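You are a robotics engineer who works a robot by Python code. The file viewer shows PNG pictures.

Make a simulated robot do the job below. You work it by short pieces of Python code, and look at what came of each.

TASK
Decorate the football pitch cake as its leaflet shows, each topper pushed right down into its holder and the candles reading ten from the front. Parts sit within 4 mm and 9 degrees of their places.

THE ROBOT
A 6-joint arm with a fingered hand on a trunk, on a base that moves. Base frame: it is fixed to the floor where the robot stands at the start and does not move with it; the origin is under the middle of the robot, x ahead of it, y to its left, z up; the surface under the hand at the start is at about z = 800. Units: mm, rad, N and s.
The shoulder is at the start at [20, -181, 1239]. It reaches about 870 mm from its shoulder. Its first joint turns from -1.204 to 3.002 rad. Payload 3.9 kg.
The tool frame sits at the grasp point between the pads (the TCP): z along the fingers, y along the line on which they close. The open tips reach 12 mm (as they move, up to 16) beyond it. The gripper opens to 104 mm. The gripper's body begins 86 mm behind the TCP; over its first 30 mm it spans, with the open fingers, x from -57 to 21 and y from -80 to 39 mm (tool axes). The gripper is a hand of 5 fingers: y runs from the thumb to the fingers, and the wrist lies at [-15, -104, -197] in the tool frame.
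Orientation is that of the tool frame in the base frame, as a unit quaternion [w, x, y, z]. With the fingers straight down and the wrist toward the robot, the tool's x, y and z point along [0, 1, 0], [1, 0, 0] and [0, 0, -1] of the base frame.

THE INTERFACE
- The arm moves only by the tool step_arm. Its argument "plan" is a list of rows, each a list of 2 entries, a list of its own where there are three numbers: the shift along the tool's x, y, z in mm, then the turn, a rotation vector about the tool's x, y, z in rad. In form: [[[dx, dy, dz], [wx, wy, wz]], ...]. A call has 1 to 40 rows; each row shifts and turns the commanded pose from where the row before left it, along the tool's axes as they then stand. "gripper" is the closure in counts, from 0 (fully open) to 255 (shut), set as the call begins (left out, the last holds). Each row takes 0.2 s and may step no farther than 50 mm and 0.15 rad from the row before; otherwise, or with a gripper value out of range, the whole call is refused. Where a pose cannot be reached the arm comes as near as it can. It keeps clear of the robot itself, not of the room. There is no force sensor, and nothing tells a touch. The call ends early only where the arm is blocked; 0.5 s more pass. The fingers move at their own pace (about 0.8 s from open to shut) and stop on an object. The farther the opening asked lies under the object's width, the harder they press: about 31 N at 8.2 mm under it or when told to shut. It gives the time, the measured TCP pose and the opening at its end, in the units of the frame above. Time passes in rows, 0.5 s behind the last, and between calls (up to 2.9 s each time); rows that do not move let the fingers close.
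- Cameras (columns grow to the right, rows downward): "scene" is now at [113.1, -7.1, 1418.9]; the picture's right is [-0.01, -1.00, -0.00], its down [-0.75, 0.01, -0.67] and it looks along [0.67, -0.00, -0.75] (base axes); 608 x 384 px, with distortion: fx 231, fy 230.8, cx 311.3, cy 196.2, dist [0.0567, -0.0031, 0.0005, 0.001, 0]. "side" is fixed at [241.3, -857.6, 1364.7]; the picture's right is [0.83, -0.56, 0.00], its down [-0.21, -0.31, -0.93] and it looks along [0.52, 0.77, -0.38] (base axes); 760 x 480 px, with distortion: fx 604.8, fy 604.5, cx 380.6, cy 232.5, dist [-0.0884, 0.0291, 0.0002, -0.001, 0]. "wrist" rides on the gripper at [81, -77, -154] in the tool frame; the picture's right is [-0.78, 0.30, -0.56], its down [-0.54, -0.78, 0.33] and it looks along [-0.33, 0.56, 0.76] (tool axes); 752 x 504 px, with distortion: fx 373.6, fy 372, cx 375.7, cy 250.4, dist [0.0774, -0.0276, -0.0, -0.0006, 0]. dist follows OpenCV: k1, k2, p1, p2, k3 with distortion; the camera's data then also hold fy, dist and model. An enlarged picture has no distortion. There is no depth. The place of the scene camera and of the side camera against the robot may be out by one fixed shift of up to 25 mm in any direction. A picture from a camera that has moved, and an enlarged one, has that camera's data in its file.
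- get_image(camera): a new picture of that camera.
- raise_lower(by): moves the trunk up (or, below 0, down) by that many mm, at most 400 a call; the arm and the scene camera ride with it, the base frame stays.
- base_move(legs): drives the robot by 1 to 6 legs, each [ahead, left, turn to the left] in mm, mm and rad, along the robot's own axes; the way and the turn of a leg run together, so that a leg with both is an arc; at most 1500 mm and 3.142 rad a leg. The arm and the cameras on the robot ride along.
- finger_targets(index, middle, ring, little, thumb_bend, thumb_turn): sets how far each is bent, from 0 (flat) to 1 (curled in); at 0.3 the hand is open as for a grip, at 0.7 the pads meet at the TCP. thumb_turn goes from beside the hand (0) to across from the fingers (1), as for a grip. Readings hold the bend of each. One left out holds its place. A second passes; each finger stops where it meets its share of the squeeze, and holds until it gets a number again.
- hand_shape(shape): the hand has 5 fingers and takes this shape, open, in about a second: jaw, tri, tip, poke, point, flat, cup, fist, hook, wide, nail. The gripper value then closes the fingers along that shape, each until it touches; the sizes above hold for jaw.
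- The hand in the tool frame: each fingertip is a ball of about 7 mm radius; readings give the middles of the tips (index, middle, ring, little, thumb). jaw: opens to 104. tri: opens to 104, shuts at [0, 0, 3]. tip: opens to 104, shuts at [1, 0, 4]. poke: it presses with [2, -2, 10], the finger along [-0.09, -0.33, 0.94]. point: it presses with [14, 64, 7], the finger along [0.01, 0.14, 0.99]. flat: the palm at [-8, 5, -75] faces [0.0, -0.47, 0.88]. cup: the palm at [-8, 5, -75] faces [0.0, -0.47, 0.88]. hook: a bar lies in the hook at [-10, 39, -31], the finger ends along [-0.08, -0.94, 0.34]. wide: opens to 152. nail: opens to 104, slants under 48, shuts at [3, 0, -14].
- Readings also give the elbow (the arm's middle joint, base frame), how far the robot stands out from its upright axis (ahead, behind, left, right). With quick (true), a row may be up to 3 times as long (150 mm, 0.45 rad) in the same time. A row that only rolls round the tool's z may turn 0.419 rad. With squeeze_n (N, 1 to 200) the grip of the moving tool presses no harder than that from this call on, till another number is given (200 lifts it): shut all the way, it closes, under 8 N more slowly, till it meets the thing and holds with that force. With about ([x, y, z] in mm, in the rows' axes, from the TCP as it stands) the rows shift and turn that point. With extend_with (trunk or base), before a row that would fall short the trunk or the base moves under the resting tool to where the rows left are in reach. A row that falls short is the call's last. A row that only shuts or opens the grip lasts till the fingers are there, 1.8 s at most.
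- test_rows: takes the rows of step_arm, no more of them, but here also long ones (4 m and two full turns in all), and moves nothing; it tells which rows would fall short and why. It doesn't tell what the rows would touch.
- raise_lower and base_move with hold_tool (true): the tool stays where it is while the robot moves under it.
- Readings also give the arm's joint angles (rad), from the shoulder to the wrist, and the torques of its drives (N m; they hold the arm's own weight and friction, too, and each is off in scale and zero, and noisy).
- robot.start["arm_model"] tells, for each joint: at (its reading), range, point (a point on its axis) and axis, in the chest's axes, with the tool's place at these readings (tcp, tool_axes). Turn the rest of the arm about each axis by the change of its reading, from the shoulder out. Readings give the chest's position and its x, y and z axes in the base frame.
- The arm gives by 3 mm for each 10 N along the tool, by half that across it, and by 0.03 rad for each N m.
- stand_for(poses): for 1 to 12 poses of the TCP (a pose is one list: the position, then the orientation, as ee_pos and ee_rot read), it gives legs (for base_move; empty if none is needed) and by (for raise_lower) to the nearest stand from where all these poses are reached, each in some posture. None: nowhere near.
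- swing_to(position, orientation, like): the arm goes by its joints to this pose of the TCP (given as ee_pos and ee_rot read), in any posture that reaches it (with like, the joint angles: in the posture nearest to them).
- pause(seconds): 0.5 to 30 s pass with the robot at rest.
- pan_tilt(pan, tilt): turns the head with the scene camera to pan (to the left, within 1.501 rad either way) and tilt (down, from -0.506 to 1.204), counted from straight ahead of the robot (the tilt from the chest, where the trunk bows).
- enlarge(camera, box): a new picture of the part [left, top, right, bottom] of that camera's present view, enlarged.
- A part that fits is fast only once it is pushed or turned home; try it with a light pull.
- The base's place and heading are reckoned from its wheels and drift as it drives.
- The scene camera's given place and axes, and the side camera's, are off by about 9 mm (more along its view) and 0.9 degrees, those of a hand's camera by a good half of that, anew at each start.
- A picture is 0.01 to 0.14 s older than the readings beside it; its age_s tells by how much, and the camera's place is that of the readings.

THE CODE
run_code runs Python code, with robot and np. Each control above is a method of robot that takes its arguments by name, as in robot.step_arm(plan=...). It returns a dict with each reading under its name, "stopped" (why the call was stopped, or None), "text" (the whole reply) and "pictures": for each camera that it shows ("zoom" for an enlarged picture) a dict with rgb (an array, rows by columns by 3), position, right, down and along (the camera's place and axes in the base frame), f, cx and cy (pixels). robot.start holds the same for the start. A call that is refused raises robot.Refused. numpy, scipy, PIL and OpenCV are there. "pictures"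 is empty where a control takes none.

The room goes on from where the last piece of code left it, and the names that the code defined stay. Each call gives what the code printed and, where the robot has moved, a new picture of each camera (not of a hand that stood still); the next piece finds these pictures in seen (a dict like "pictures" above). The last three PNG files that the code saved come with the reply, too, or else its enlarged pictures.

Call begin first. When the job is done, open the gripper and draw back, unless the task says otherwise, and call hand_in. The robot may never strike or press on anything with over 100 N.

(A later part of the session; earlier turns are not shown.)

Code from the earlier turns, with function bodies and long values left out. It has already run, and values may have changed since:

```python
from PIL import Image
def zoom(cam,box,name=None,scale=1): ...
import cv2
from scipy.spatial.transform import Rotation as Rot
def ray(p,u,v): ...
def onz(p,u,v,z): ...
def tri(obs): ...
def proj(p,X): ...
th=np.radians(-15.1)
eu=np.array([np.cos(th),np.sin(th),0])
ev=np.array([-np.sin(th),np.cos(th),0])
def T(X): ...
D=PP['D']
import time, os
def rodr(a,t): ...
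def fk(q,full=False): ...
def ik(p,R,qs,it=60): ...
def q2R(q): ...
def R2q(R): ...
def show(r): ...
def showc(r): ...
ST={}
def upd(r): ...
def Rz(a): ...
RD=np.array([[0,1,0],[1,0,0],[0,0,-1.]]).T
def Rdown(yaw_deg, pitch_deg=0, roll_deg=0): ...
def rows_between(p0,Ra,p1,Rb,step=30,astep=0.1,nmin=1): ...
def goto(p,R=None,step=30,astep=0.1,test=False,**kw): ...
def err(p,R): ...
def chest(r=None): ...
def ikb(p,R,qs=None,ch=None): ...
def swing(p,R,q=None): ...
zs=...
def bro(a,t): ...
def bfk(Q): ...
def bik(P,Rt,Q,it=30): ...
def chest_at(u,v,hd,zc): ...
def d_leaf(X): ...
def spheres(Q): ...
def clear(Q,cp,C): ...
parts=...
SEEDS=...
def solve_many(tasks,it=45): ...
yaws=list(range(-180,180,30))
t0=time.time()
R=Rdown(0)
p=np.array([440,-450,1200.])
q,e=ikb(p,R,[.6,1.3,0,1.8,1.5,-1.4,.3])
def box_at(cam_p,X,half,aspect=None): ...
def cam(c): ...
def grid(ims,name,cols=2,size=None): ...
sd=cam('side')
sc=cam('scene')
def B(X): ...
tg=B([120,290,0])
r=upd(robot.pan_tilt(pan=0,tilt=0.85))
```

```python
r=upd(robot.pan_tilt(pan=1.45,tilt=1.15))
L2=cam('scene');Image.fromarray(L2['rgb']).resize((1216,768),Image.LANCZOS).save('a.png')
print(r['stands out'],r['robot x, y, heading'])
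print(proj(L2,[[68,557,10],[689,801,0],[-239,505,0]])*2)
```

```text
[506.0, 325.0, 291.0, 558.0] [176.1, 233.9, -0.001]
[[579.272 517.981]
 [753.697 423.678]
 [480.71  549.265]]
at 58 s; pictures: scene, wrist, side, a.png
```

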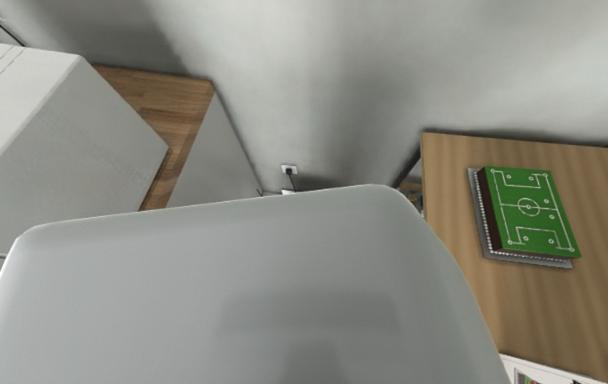

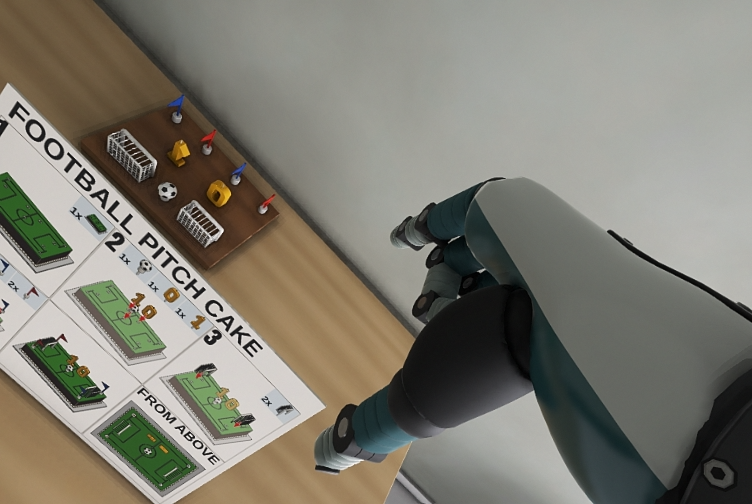

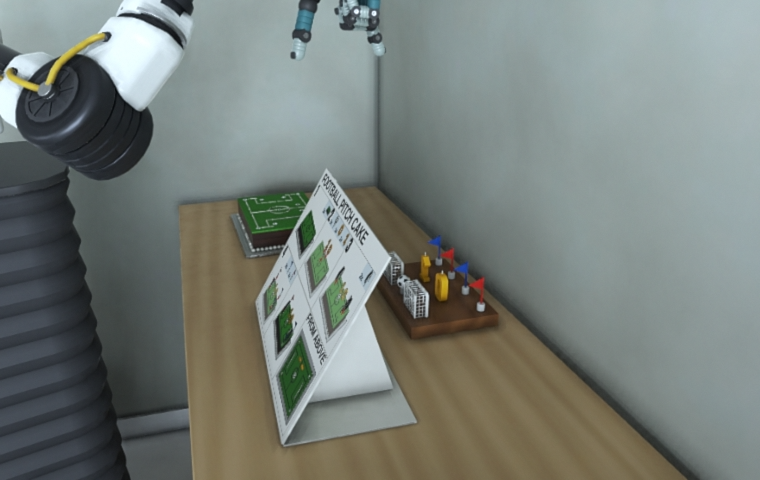

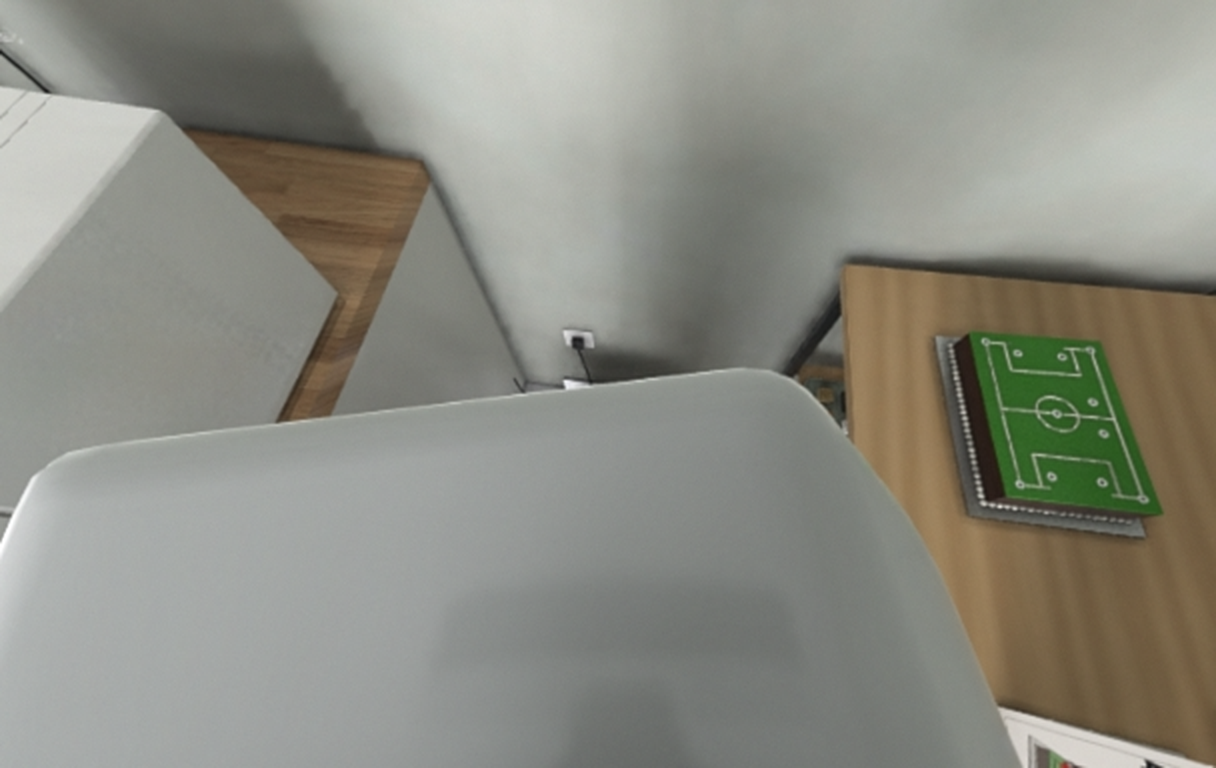

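```python
r=upd(robot.pan_tilt(pan=0.3,tilt=0.85))
z1=zoom('wrist',[85,85,295,270],'a.png',1.6)
z2=zoom('wrist',[100,90,226,174],'b.png',1.6)
z3=zoom('wrist',[150,160,285,250],'c.png',1.6)
print(z1['rgb'].shape,z2['rgb'].shape)
```

```text
(503, 752, 3) (503, 752, 3)
at 65 s; pictures: scene, wrist, side, a.png, b.png, c.png
```

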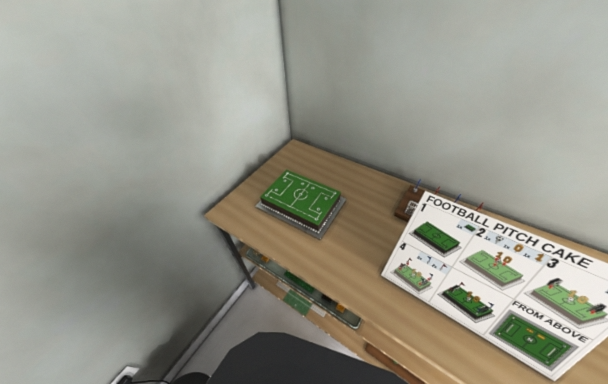

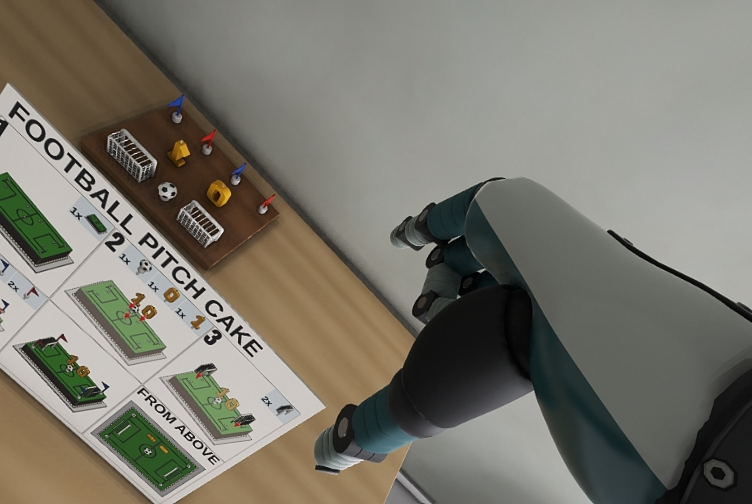

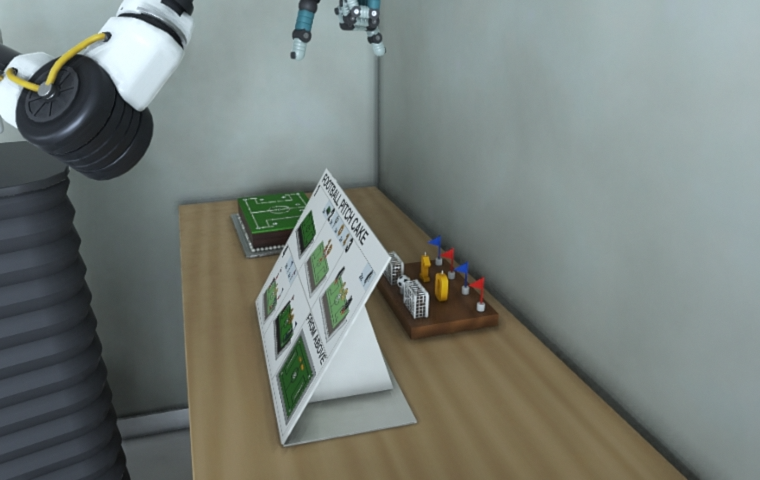

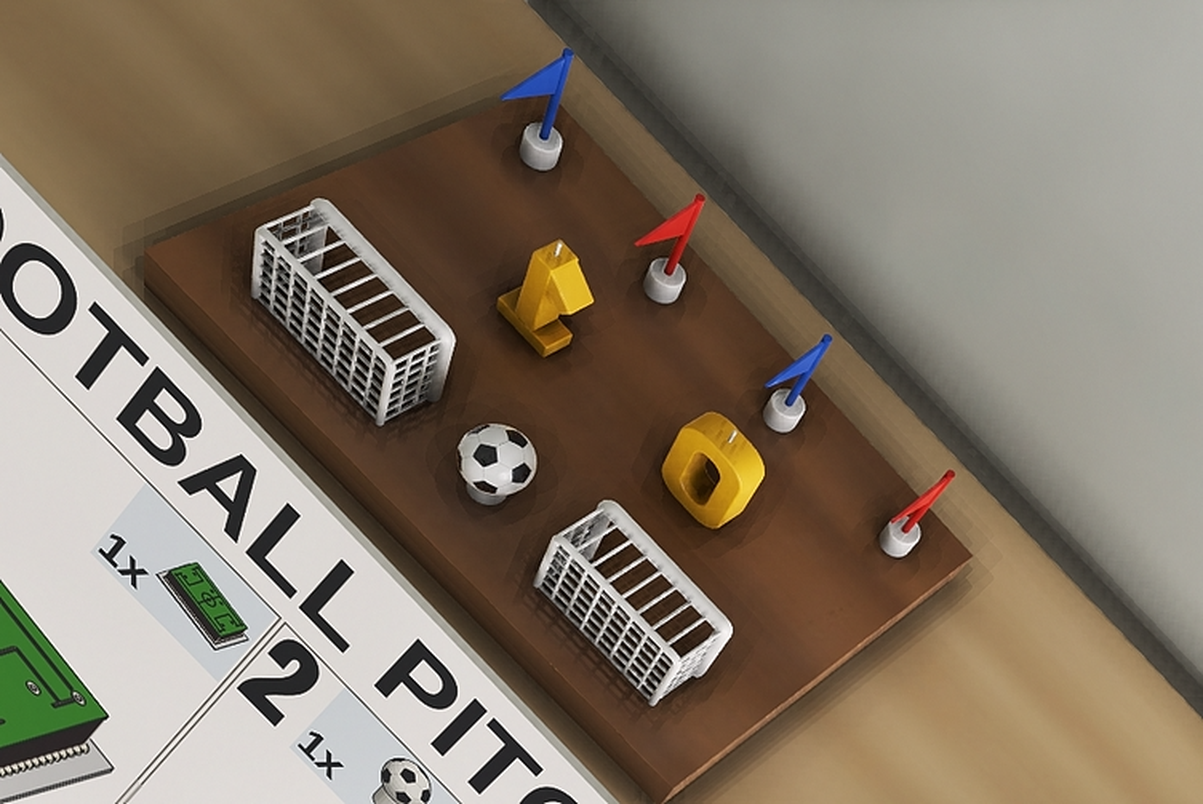

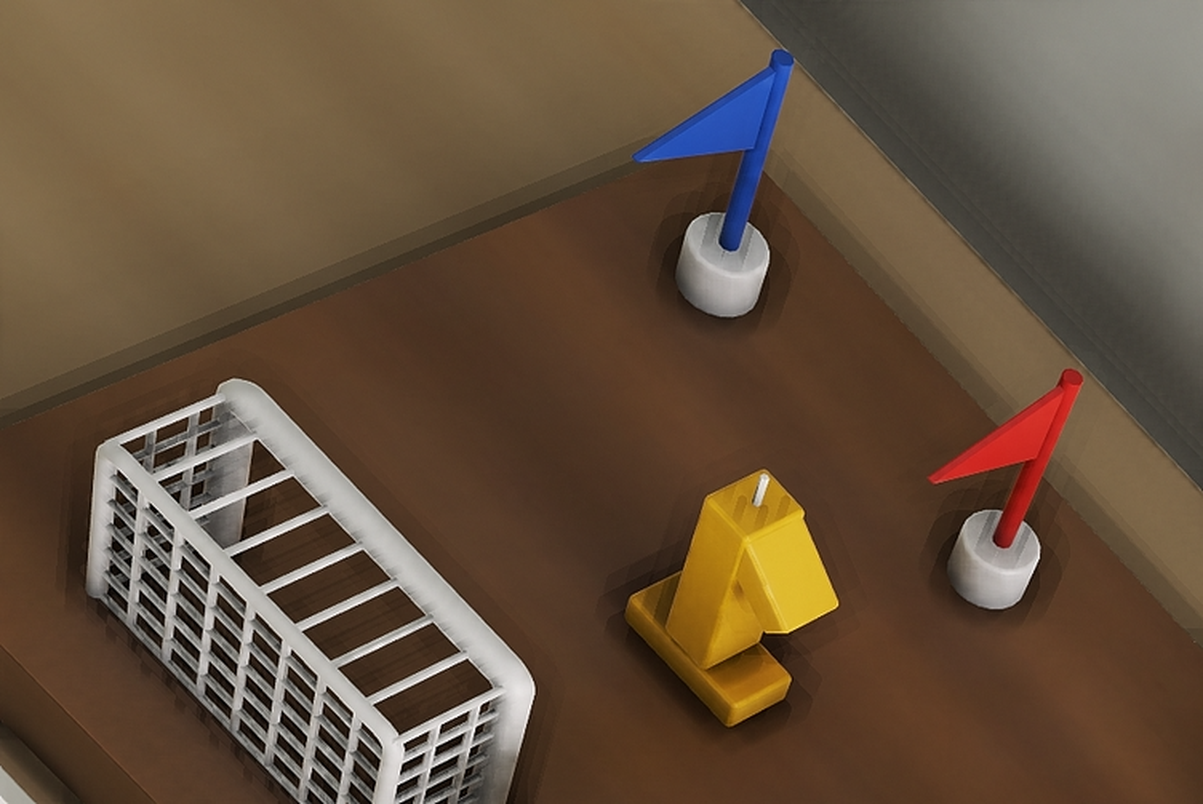

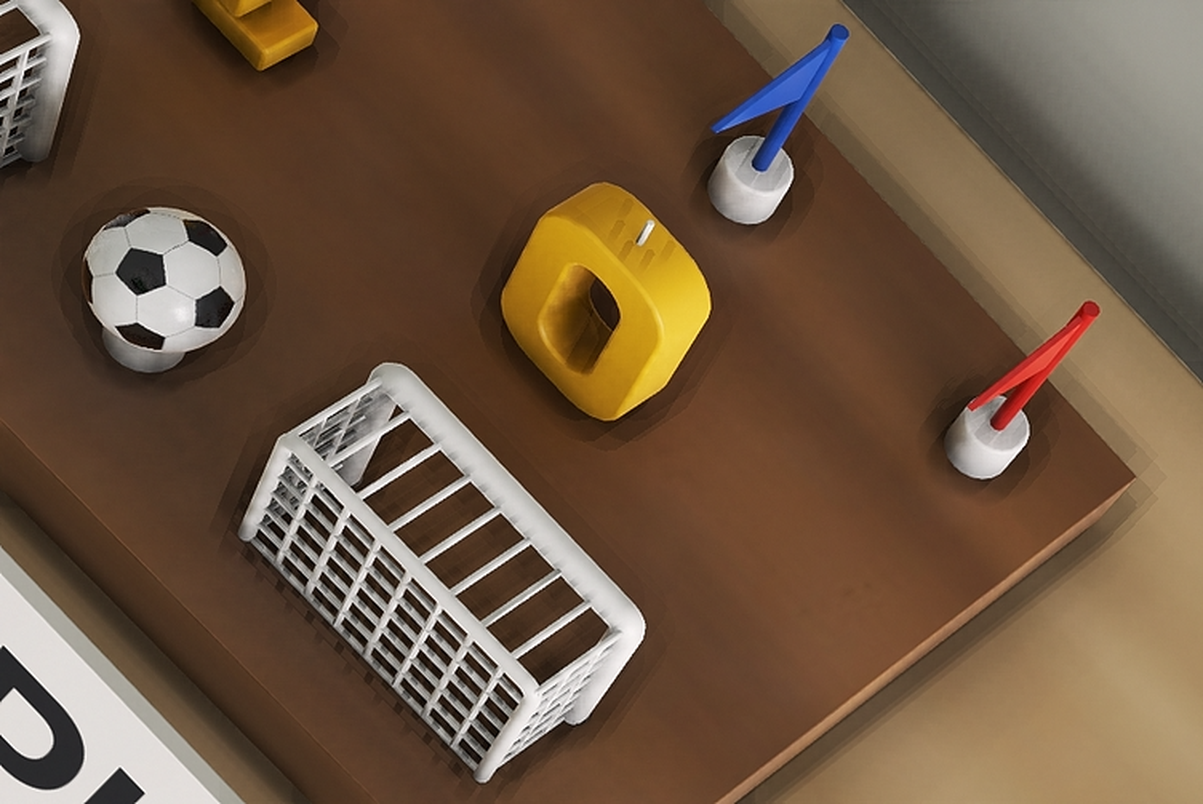

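```python
W1=dict(z1=z1,z2=z2,z3=z3)
tg=B([30,-20,0])
r=upd(robot.base_move(legs=[[float(tg[0]),float(tg[1]),0.0]]));print(r['text'])
xy=r['robot x, y, heading'];print(T([xy[0],xy[1],0]))
```

```text
time: 68.5
ee_pos: [639.7, -244.1, 1303.4]
ee_rot: [-0.001, 0.708, 0.706, 0.001]
opening: 97.1
shape: tip
bend: [0.31, 0.93, 0.95, 0.96, 0.33, 0.97]
fingertips: [[-0.4, 55.1, 2.9], [-9.0, -4.6, -47.2], [-24.6, -6.5, -56.3], [-37.0, -8.7, -61.6], [0.8, -58.8, 1.6]]
joint angles: [0.768, 1.11, 0.0, 1.951, 1.18, -1.852, 0.351]
joint torques: [10.48, 8.83, 0.24, 1.99, -0.75, 0.74, -0.01]
elbow: [333.0, -266.8, 1262.7]
trunk travel left (down, up): [-450.0, 7.0]
robot x, y, heading: [196.7, 209.7, -0.001]
stands out: [507.0, 312.0, 284.0, 560.0]
chest position: [170.1, 201.6, 1345.3]
chest axes: [[1.0, -0.0023, -0.002], [0.0023, 1.0, 0.0054], [0.002, -0.0054, 1.0]]
head pan, tilt: [0.3, 0.85]
[135.281 253.701   0.   ]
at 69 s; pictures: scene, wrist, side
```

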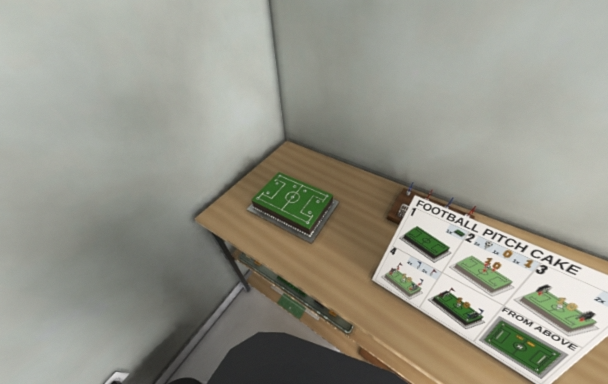

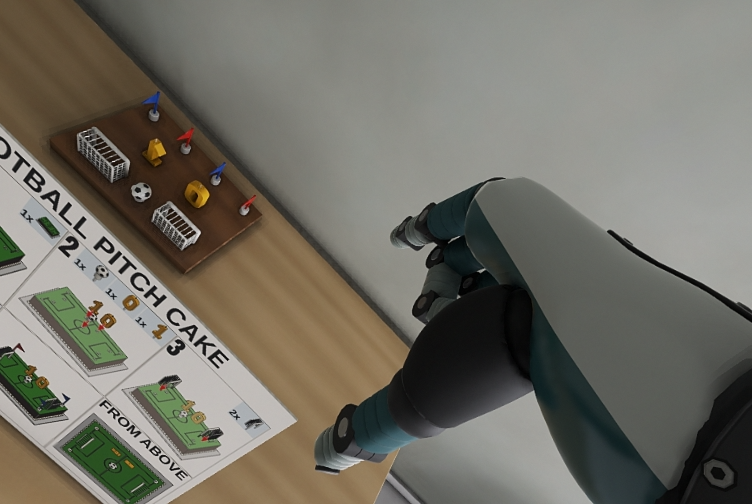

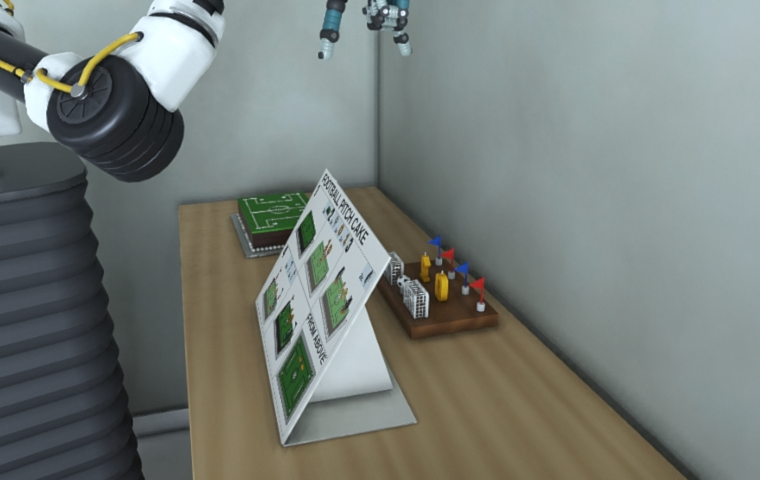

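```python
f=lambda u,v:(u/1.6-0.2,v/1.6-0.2)
for n,a,b in [('B2top',(568,51),(377,42)),('R2top',(699,197),(429,91)),('B1top',(827,338),(486,146)),('R1top',(950,473),(550,207)),('ball',(497,460),(234,224)),('wick0',(735,431),(387,182)),('wick1',(560,243),(320,109)),('blkBR',(972,556),(612,355)),('g1back',(653,704),(281,366))]:
    x,e=tri([(z1,*f(*a)),(zs,*b)]);print(n,T(x),np.round(e,1))
w=seen['wrist'];sd=seen['side'];sc=seen['scene']
x,e=tri([(w,297,421),(sd,390,258)]);print('lf top R',T(x),e)
x,e=tri([(sc,414,194),(sd,326,169)]);print('lf top L',T(x),e)
print('table back',T(onz(w,82,0,800)),T(onz(w,404,340,800)))
def table(st,names,zz,yaws,pitch=0,roll=0,PT_=None):
    PT_=PT_ or parts
    cpp,CC=chest_at(*st)
    tasks=[(np.array([*PT_[k],zz]),Rdown(y,pitch,roll),cpp,CC) for k in names for y in yaws]
    _,_,cl,Q=solve_many(tasks)
    cl=cl.copy();cl[(np.abs(Q[:,:,1]-1.57)<0.15)&(cl>-900)]-=0.5
    cl[Q[:,:,1]>1.57]=-999
    j=cl.argmax(1);n=np.arange(len(j));cl=cl[n,j].reshape(len(names),-1);Qb=Q[n,j].reshape(len(names),-1,7)
    print(st,'pitch',pitch,'roll',roll);print('       ',' '.join('%8d'%y for y in yaws))
    for k,row,qq in zip(names,cl,Qb):print('  ',k.ljust(4),' '.join('%8s'%('.' if c<-900 else '%d/%.1f'%(c,q[1])) for c,q in zip(row,qq)))
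    return Qb
for hd in (55,65,75):
    table((145,265,hd,1345),list(parts),862.,list(range(-120,151,30)))
```

```text
B2top [956.094 300.625 880.055] [0.2 0.2]
R2top [951.537 228.166 882.271] [0.1 0.1]
B1top [947.079 156.103 884.372] [0. 0.]
R1top [943.215  85.246 886.095] [0. 0.]
ball [833.388 195.588 842.271] [1.6 1.6]
wick0 [891.869 148.004 877.632] [0.5 0.5]
wick1 [897.326 240.662 874.764] [0.7 0.7]
blkBR [965.535  59.605 820.082] [0.1 0.1]
g1back [816.001  94.19  822.717] [2.6 2.6]
lf top R [ 679.493 -147.178 1062.82 ] [2.3877766819821638, 2.3877766819822024]
lf top L [ 717.242  291.975 1053.008] [4.072138801410372, 4.072138801410384]
table back [1026.959  531.123  800.   ] [1005.251 -337.249  800.   ]
(145, 265, 55, 1345) pitch 0 roll 0
            -120      -90      -60      -30        0       30       60       90      120      150
   R1          .        .        .   29/1.0  -15/1.0    9/1.0        .        .        .        .
   B1          .        .        .   27/0.9   13/1.0    7/0.9        .        .        .        .
   R2          .        .        .  -25/0.6   10/0.9    0/0.8        .        .        .        .
   B2          .        .        .   -8/0.5    8/0.8    2/0.8        .        .        .        .
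   c0          .        .  -33/0.7   30/1.1   26/1.1  -10/1.1   34/1.1        .        .        .
   c1          .        .  -36/0.6  -38/0.6   17/1.0   -2/1.0   16/0.9        .        .        .
   ball        .  -37/0.6  -36/0.6  -29/1.0  -33/1.2  -40/1.1    5/1.2   31/1.0        .        .
   g1     -3/0.7   21/0.9    2/1.0  -28/1.2  -32/1.4  -23/1.2    6/1.3   32/1.1        .        .
   g2          .    3/0.5  -17/0.5  -31/0.6  -35/1.0  -42/0.9   -9/1.0   19/0.9        .        .
(145, 265, 65, 1345) pitch 0 roll 0
            -120      -90      -60      -30        0       30       60       90      120      150
   R1          .        .   24/1.1   29/1.2    0/1.2    9/1.2        .        .        .        .
   B1          .        .   22/1.0   27/1.1   13/1.2    7/1.2        .        .        .        .
   R2          .        .        .   24/1.0    9/1.1    4/1.1        .        .        .        .
   B2          .        .        .  -28/0.7    9/1.0    3/1.0        .        .        .        .
   c0          .   24/1.0   54/1.1   30/1.3   26/1.4   -5/1.2   57/1.2        .        .        .
   c1          .        .   34/1.0   26/1.1   22/1.2   19/1.2   52/1.2        .        .        .
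   ball   41/0.9   33/1.0    1/1.1  -29/1.4        .        .  -16/1.3   31/1.3        .        .
   g1     45/1.0   49/1.1    2/1.3        .        .        .        .   32/1.3        .        .
   g2          .   22/0.9   11/1.0  -31/1.1  -35/1.3  -11/1.4    4/1.4   30/1.2        .        .
(145, 265, 75, 1345) pitch 0 roll 0
            -120      -90      -60      -30        0       30       60       90      120      150
   R1          .        .   24/1.2   29/1.3   15/1.1    9/1.2        .        .        .        .
   B1          .        .   22/1.2   27/1.3   13/1.2    7/1.1        .        .        .        .
   R2          .        .   19/1.1   24/1.2   10/1.3    4/1.1        .        .        .        .
   B2          .        .        .   23/1.1    8/1.2    3/1.2        .        .        .        .
   c0          .   25/1.2   61/1.3        .        .        .    8/1.0        .        .        .
   c1          .   25/1.1   58/1.2   26/1.4        .        .   18/1.1        .        .        .
   ball   55/1.1   50/1.2    0/1.5        .        .        .        .   18/1.1        .        .
   g1     57/1.2   51/1.3        .        .        .        .        .    6/1.0        .        .
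   g2     47/1.0   48/1.1   11/1.2  -31/1.5        .        .        .   22/1.1   65/1.1        .
at 69 s; pictures: none, as the robot has not moved
```

```python
holes=dict(ctr=(677,685),k1=(725,705),k0=(725,665),gL=(677,790),gR=(677,580),FL=(607,795),BL=(747,795),FR=(607,575),BR=(747,575))
for st in [(145,265,65,1345),(145,265,65,1240),(145,265,65,1140),(145,265,45,1240),(145,265,85,1240),(145,265,85,1140)]:
    table(st,list(holes),890.,list(range(-90,211,30)),PT_=holes)
```

```text
(145, 265, 65, 1345) pitch 0 roll 0
             -90      -60      -30        0       30       60       90      120      150      180      210
   ctr         .        .  108/0.1  108/0.2  108/0.0  108/0.1  108/0.2  108/0.3        .        .        .
   k1          .        .        .  108/0.0  108/0.1  108/0.4  108/0.3        .        .        .        .
   k0          .        .        .  108/0.1  108/0.1  108/0.2  108/0.3        .        .        .        .
   gL          .        .        .        .        .        .        .        .        .        .        .
   gR          .  108/0.0  108/0.0  108/0.1  108/0.2  108/0.3  100/0.5   91/0.5  108/0.4        .        .
   FL          .        .        .        . 108/-0.1 108/-0.1  108/0.2        .        .        .        .
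   BL          .        .        .        .        .        .        .        .        .        .        .
   FR          . 108/-0.1 108/-0.1 108/-0.1  108/0.0  108/0.2  108/0.3  108/0.4  108/0.4  108/0.4  108/0.3
   BR          .        .  108/0.1  108/0.2  108/0.3   96/0.4   75/0.5   94/0.5        .        .        .
(145, 265, 65, 1240) pitch 0 roll 0
             -90      -60      -30        0       30       60       90      120      150      180      210
   ctr         .        . 108/-0.1 108/-0.0  102/0.0  101/0.2   94/0.3  106/0.3        .        .        .
   k1          .        .  108/0.0  108/0.0  108/0.1  108/0.2  108/0.3        .        .        .        .
   k0          .        .  108/0.0  108/0.1  108/0.2   91/0.3   73/0.4  101/0.4        .        .        .
   gL          .        .        .   84/0.1 108/-0.0  108/0.0  108/0.1        .        .        .        .
   gR          .        .   97/0.0   73/0.1   65/0.2   63/0.4   36/0.6   30/0.6   50/0.5        .        .
   FL          .        .        .  79/-0.2  108/0.0 108/-0.1  108/0.0  108/0.1        .        .        .
   BL          .        .        .        .        .        .        .        .        .        .        .
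   FR          .        .  99/-0.1 107/-0.1   50/0.0   54/0.2   58/0.5   41/0.6   48/0.5        .        .
   BR          .  108/0.2  108/0.2   93/0.2   66/0.4   38/0.6   22/0.7   24/0.6   92/0.5        .        .
(145, 265, 65, 1140) pitch 0 roll 0
             -90      -60      -30        0       30       60       90      120      150      180      210
   ctr         .        .  82/-0.1   53/0.2   26/0.1   26/0.2   46/0.4   67/0.4   86/0.5        .        .
   k1          .        .  108/0.2   82/0.3   51/0.1   52/0.3   74/0.4  101/0.4        .        .        .
   k0          .        .   86/0.0   48/0.1   32/0.2   38/0.4   25/0.5   52/0.5  108/0.4        .        .
   gL          .        .        .  84/-0.1  89/-0.1   81/0.1  105/0.4  108/0.4        .        .        .
   gR          .        .        .    0/0.1   -6/0.3  -18/0.6  -39/0.8  -39/0.8  -24/0.7        .        .
   FL          .        .  51/-0.2  79/-0.2  72/-0.2  61/-0.1   82/0.3  108/0.3        .        .        .
   BL          .        .        .   78/0.2  108/0.1  108/0.2  108/0.4        .        .        .        .
   FR          .        .        .  -9/-0.1  -22/0.0  -15/0.3  -27/0.7  -36/0.8  -27/0.6        .        .
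   BR          .        .        .   19/0.3   -5/0.5  -36/0.7  -43/0.8  -37/0.8    2/0.7        .        .
(145, 265, 45, 1240) pitch 0 roll 0
             -90      -60      -30        0       30       60       90      120      150      180      210
   ctr         .        .        . 108/-0.4 108/-0.3 108/-0.2 108/-0.1        .        .        .        .
   k1          .        .        .        . 108/-0.3 108/-0.2        .        .        .        .        .
   k0          .        .        . 108/-0.3 108/-0.2 108/-0.1 108/-0.0        .        .        .        .
   gL          .        .        .        .        .        .        .        .        .        .        .
   gR          . 108/-0.3 108/-0.3 108/-0.3 108/-0.3  98/-0.1  108/0.0  105/0.1  108/0.0        .        .
   FL          .        .        .        . 108/-0.3        .        .        .        .        .        .
   BL          .        .        .        .        .        .        .        .        .        .        .
   FR          .        . 108/-0.3 107/-0.3        . 108/-0.3  89/-0.1 108/-0.0   73/0.1  107/0.1        .
   BR          .        . 108/-0.2 108/-0.2 108/-0.1  108/0.0   88/0.1  108/0.1        .        .        .
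(145, 265, 85, 1240) pitch 0 roll 0
             -90      -60      -30        0       30       60       90      120      150      180      210
   ctr         .        .  108/0.4   98/0.4   52/0.6   15/0.9    9/1.1   19/1.0   80/0.9  108/0.6        .
   k1          .  108/0.6  108/0.4  108/0.5   61/0.7   20/0.9   17/1.0   61/0.9        .        .        .
   k0          .        .  108/0.5   78/0.6   22/0.8   22/1.2   16/1.2   20/1.0  104/0.9        .        .
   gL          .        .   56/0.2   84/0.3  108/0.4  108/0.5  108/0.6  108/0.6        .        .        .
   gR          .        .        .   23/0.8        .        .        .        .   55/1.4   27/1.0        .
   FL          .        .   51/0.1   79/0.2  105/0.2  103/0.4  108/0.5  108/0.7  108/0.5        .        .
   BL          .        .        .   79/0.4  108/0.5  108/0.6  108/0.7        .        .        .        .
   FR          .        .        .   65/0.5   90/1.5        .        .        .   31/1.4   12/1.1        .
   BR          .        .   33/0.7   49/1.3        .        .        .   63/1.5   19/1.2   87/1.0        .
(145, 265, 85, 1140) pitch 0 roll 0
             -90      -60      -30        0       30       60       90      120      150      180      210
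   ctr         .        .        .        .   14/0.8        .        .  -20/1.4   40/1.0        .        .
   k1          .        .        .   49/0.6   31/0.8  -24/1.3  -25/1.3   15/1.1  108/0.9        .        .
   k0          .        .        .   54/0.7    4/1.5        .        .   -8/1.4   46/1.0        .        .
   gL          .        .   56/0.3   67/0.3   48/0.5   61/0.9   87/0.8  108/0.8  108/0.6        .        .
   gR          .        .        .        .        .        .        .        .        .  -21/1.4        .
   FL          .        .        .   50/0.2   29/0.3   80/0.8   65/0.9   95/0.8  108/0.6        .        .
   BL          .        .   51/0.6   79/0.4   78/0.6   88/0.7  108/0.8  108/0.7        .        .        .
   FR          .        .        .  -11/1.4        .        .        .        .        .  -22/1.4        .
   BR          .        .        .        .        .        .        .        .  -34/1.4        .        .
at 69 s; pictures: none, as the robot has not moved
```

```python
sc=seen['scene']
print('table FL',T(onz(sc,194.5,219,800)),'BL',T(onz(sc,286,140,800)),'front',T(onz(sc,440,384,800)))
r=upd(robot.base_move(legs=[[0,0,0.92]]));print(r['text'])
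r=upd(robot.pan_tilt(pan=-0.45,tilt=0.85))
```

```text
table FL [422.726 960.195 800.   ] BL [1022.694  969.375  800.   ] front [415.855  69.686 800.   ]
time: 73.4
ee_pos: [824.4, 279.9, 1304.3]
ee_rot: [0.0, 0.324, 0.946, -0.001]
opening: 97.1
shape: tip
bend: [0.31, 0.93, 0.95, 0.96, 0.33, 0.97]
fingertips: [[-0.4, 55.1, 2.9], [-9.0, -4.6, -47.2], [-24.6, -6.5, -56.3], [-37.0, -8.7, -61.6], [0.8, -58.8, 1.6]]
joint angles: [0.766, 1.114, 0.0, 1.953, 1.182, -1.848, 0.351]
joint torques: [9.59, 9.95, -0.16, 1.44, -0.66, 0.85, -0.05]
elbow: [657.5, 20.2, 1264.4]
trunk travel left (down, up): [-450.0, 7.0]
robot x, y, heading: [197.5, 212.8, 0.911]
stands out: [506.0, 324.0, 286.0, 558.0]
chest position: [185.5, 184.3, 1346.0]
chest axes: [[0.6147, 0.7888, -0.0015], [-0.7888, 0.6147, 0.0038], [0.0039, -0.0011, 1.0]]
head pan, tilt: [0.3, 0.85]
at 75 s; pictures: scene, wrist, side
```

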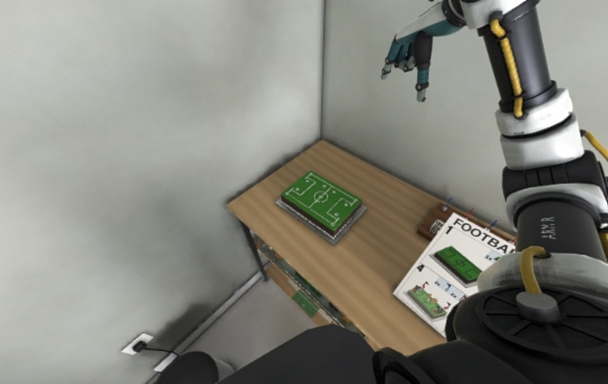

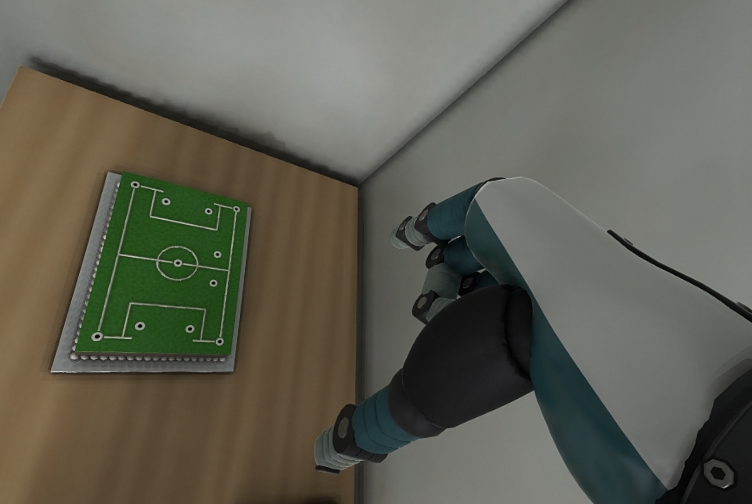

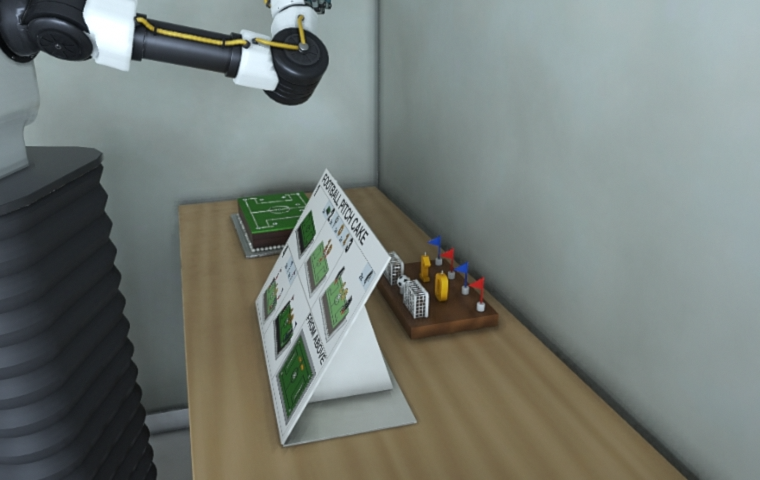

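```python
RT=Rz(th)  # table->base
def upd(r):
    ST['r']=r; ST['p']=RT.T@np.array(r['ee_pos'],float); ST['R']=RT.T@q2R(r['ee_rot']); ST['q']=np.array(r['joint angles']); return r
upd(r)
def chest(r=None):
    r=r or ST['r'];return RT.T@np.array(r['chest position']),RT.T@np.array(r['chest axes']).T
def toT(p):
    p=dict(p)
    for k in('position','right','down','along'):p[k]=RT.T@np.array(p[k],float)
    p['tp']=ST['p'].copy();p['tR']=ST['R'].copy();return p
def cam(c): 
    p=toT(robot.get_image(camera=c)['pictures'][c]);p['cam']=c;return p
def zoom(c,box,name=None,scale=1):
    p=toT(robot.enlarge(camera=c,box=[int(b) for b in box])['pictures']['zoom']);p['cam']=c
    if name:
        im=Image.fromarray(p['rgb'])
        if scale!=1: im=im.resize((int(im.width*scale),int(im.height*scale)),Image.LANCZOS)
        im.save(name)
    return p
def ypr(R):
    # inverse of Rdown (yaw,pitch,roll) in deg
    a=Rot.from_matrix(RD.T@R).as_euler('ZXY',degrees=True);return np.array([-a[0],-a[1],a[2]])
def show(r=None):
    r=r or ST['r']
    ex=[l for l in r['text'].split('\n') if any(k in l for k in('out of reach','stopped','blocked','short'))]
    print('t',r['time'],'p',ST['p'].round(1),'ypr',ypr(ST['R']).round(1),'open',r['opening'],'q',ST['q'].round(2),'cz',r['chest position'][2],*ex)
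def swing(p,R,q=None):
    kw={} if q is None else dict(like=[float(a) for a in q])
    return upd(robot.swing_to(position=[float(a) for a in RT@np.array(p,float)],orientation=R2q(RT@R),**kw))
def check_path(way,verbose=True,q=None,ch=None):
    # way: list of (p,R); follows from the present posture; gives min clearance and IK error
    cp,C=ch or chest();q=(ST['q'] if q is None else q).copy();x,R=fk(q);p0,Ra=C@x+cp,C@R
    if ch is None: p0,Ra=ST['p'],ST['R']
    Qs=[];es=[]
    for p1,Rb in way:
        p1=np.array(p1,float);rv=Rot.from_matrix(Ra.T@Rb).as_rotvec();n=int(max(1,np.ceil(np.linalg.norm(p1-p0)/15),np.ceil(np.linalg.norm(rv)/.07)))
        seg=[]
        for i in range(1,n+1):
            q,e=ik(C.T@(p0+(p1-p0)*i/n-cp),C.T@Ra@Rot.from_rotvec(rv*i/n).as_matrix(),q,25);seg.append(q);es.append(e)
        cl=clear(np.array(seg),cp,C);Qs+=seg
        if verbose: print('  to',p1.round(),ypr(Rb).round(),'minclear %.0f'%cl.min(),'ikerr %.1f'%max(es[-n:]),'maxdq %.2f'%(np.abs(np.diff(np.array(Qs[-n-1:]),axis=0)).max() if len(Qs)>1 else 0),q.round(2))
        p0,Ra=p1,Rb
    Qs=np.array(Qs);return clear(Qs,cp,C).min(),max(es),Qs
show();print(ypr(Rdown(30,10,-20)))
check_path([([640,600,1100],Rdown(60)),([660,680,960],Rdown(50))]);
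```

```text
t 75.2 p [ 722.4  483.3 1305. ] ypr [67.3 -0.   0.1] open 97.1 q [ 0.76  1.11  0.    1.95  1.18 -1.85  0.35] cz 1346.3
[ 30.  10. -20.]
  to [ 640.  600. 1100.] [60. -0.  0.] minclear 91 ikerr 0.0 maxdq 0.06 [ 0.48  0.36  0.    1.93  0.28 -1.76  0.21]
  to [660. 680. 960.] [50. -0.  0.] minclear 144 ikerr 0.0 maxdq 0.07 [ 0.53  0.14  0.    1.37 -0.04 -1.27  0.27]
at 75 s; pictures: none, as the robot has not moved
```

```python
goto([640,600,1100],Rdown(60));show()
goto([660,680,960],Rdown(50));show()
w=cam('wrist')
z=zoom('wrist',box_at(w,[677,680,855],200),'a.png',1.6)
z=zoom('wrist',box_at(w,[677,680,855],63),'b.png',1.6)
```

```text
t 79.7 p [ 641.1  599.5 1098.5] ypr [59.9  0.  -0.4] open 97.1 q [ 0.48  0.35  0.    1.94  0.26 -1.77  0.2 ] cz 1346.2
t 82.5 p [659.9 682.9 961. ] ypr [50.2 -0.2  0.3] open 97.1 q [ 0.53  0.13  0.    1.38 -0.04 -1.28  0.27] cz 1346.2
at 85 s; pictures: scene, wrist, side, a.png, b.png
```

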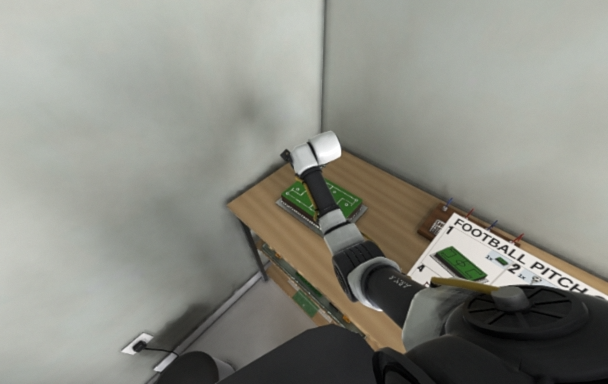

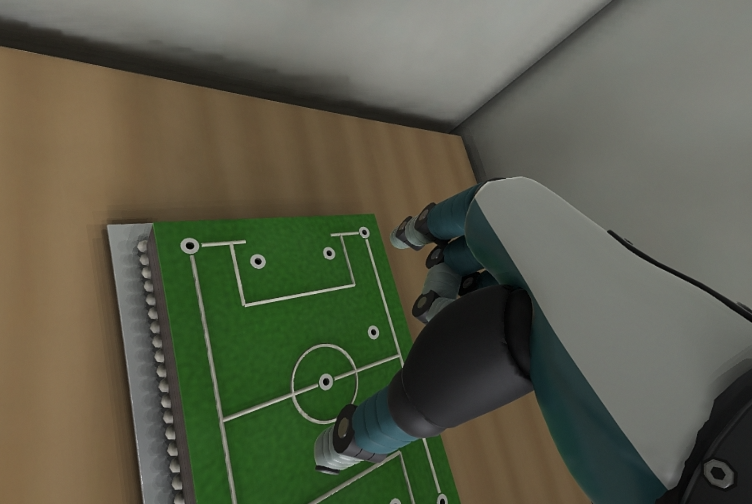

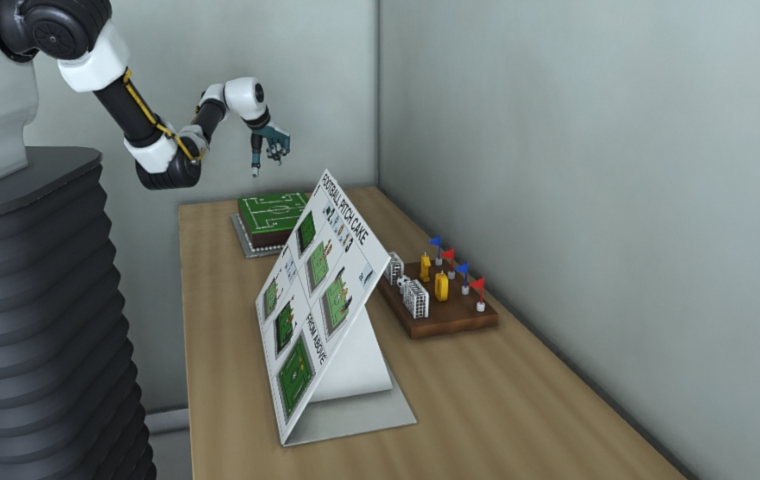

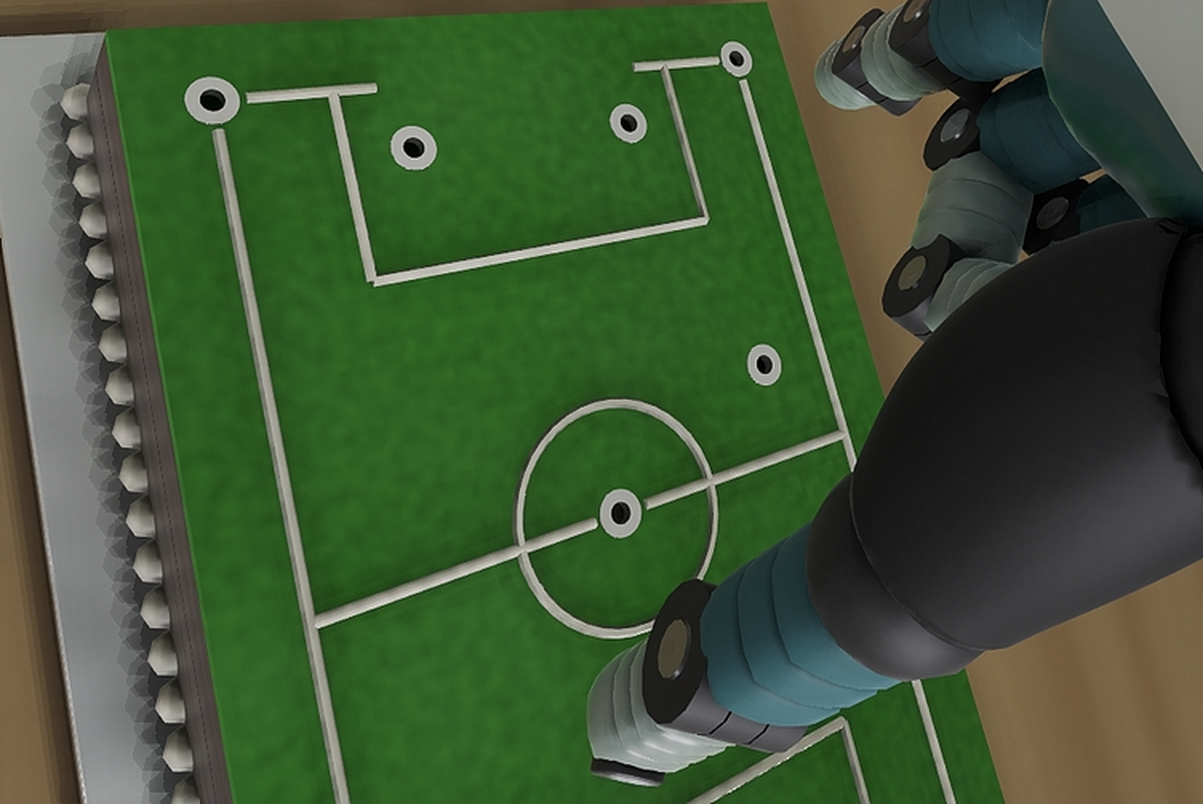

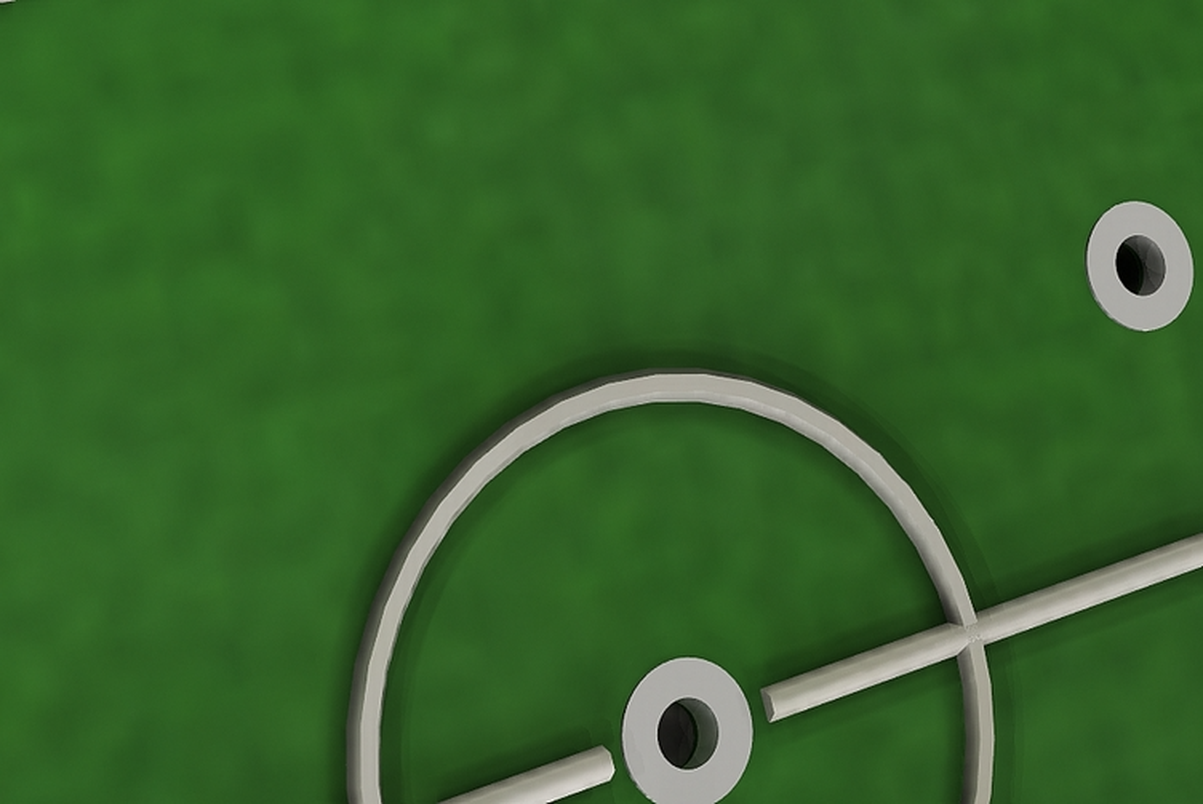

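```python
from scipy import ndimage as ndi
g=robot.get_image(camera='wrist');print(g.keys(),g['text'])
def rings(p,minA=60):
    im=p['rgb'].astype(float);b=cv2.GaussianBlur(im[:,:,2],(0,0),0.7);gch=cv2.GaussianBlur(im[:,:,1],(0,0),0.7)
    gm=(im[:,:,1]>im[:,:,0]*1.3)&(im[:,:,1]>im[:,:,2]*1.5)&(im[:,:,1]>30)
    if gm.sum()<200: return []
    bg=np.median(im[:,:,2][gm]);gg=np.median(im[:,:,1][gm])
    out=[]
    m=b>bg+0.75*(gg*1.0-bg)+10
    lab,n=ndi.label(m)
    for i,sl in enumerate(ndi.find_objects(lab)):
        if sl[0].start<3 or sl[1].start<3 or sl[0].stop>m.shape[0]-3 or sl[1].stop>m.shape[1]-3: continue
        s2=(slice(sl[0].start-3,sl[0].stop+3),slice(sl[1].start-3,sl[1].stop+3))
        c=lab[s2]==i+1;fl=ndi.binary_fill_holes(c);A=fl.sum()
        if A<minA or not 0.06<1-c.sum()/A<0.4: continue
        cs=cv2.findContours(fl.astype(np.uint8),cv2.RETR_EXTERNAL,cv2.CHAIN_APPROX_NONE)[0][0]
        if len(cs)<12: continue
        (ex,ey),(a1,a2),an=cv2.fitEllipse(cs)
        if abs(np.pi*(a1+1)*(a2+1)/4/A-1)>0.06: continue
        wv=np.percentile(b[s2][c],70);al=np.clip((b[s2]-bg)/(wv-bg),0,1);al[ndi.binary_erosion(fl,iterations=2)]=1;al[~ndi.binary_dilation(fl,iterations=2)]=0
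        yy,xx=np.mgrid[s2];out.append(((al*xx).sum()/al.sum(),(al*yy).sum()/al.sum(),max(a1,a2)))
    return out
z=zoom('wrist',box_at(w,[677,680,855],200))
for u,v,d in rings(z): print(round(u,1),round(v,1),round(d,1),onz(z,u,v,855))
for p in (w,z): print(p['tR'].T@(p['position']-p['tp']),p['tR'].T@p['along'],p['f'],p['cx'],p['cy'],p.get('fy'),p.keys())
r=upd(robot.pause(seconds=1));show();p=cam('wrist');print(p['tR'].T@(p['position']-p['tp']),p['tR'].T@p['along'])
```

```text
dict_keys(['stopped', 'text', 'taken', 'pictures']) taken
459.9 36.4 22.5 [748.879 767.262 855.   ]
132.3 62.4 34.1 [605.055 766.755 855.   ]
392.5 76.6 24.9 [707.202 751.079 855.   ]
258.2 92.0 29.0 [647.274 750.799 855.   ]
477.4 227.7 25.3 [729.374 679.067 855.   ]
387.5 320.7 30.2 [677.702 654.666 855.   ]
[  81.875  -76.703 -154.354] [-0.334  0.554  0.762] 373.6 375.7 250.4 372.0 dict_keys(['position', 'right', 'down', 'along', 'f', 'cx', 'cy', 'fy', 'dist', 'model', 'age_s', 'rgb', 'tp', 'tR', 'cam'])
[  81.794  -76.761 -154.455] [-0.334  0.555  0.762] 714.7 482.2 71.5 None dict_keys(['position', 'right', 'down', 'along', 'f', 'cx', 'cy', 'age_s', 'rgb', 'tp', 'tR', 'cam'])
t 89.3 p [660.3 683.1 961.1] ypr [50.2 -0.2  0.3] open 97.1 q [ 0.53  0.13  0.    1.38 -0.04 -1.28  0.27] cz 1346.2
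[  81.941  -77.146 -154.353] [-0.334  0.555  0.762]
at 90 s; pictures: scene, wrist, side, 092_zoom.png
```

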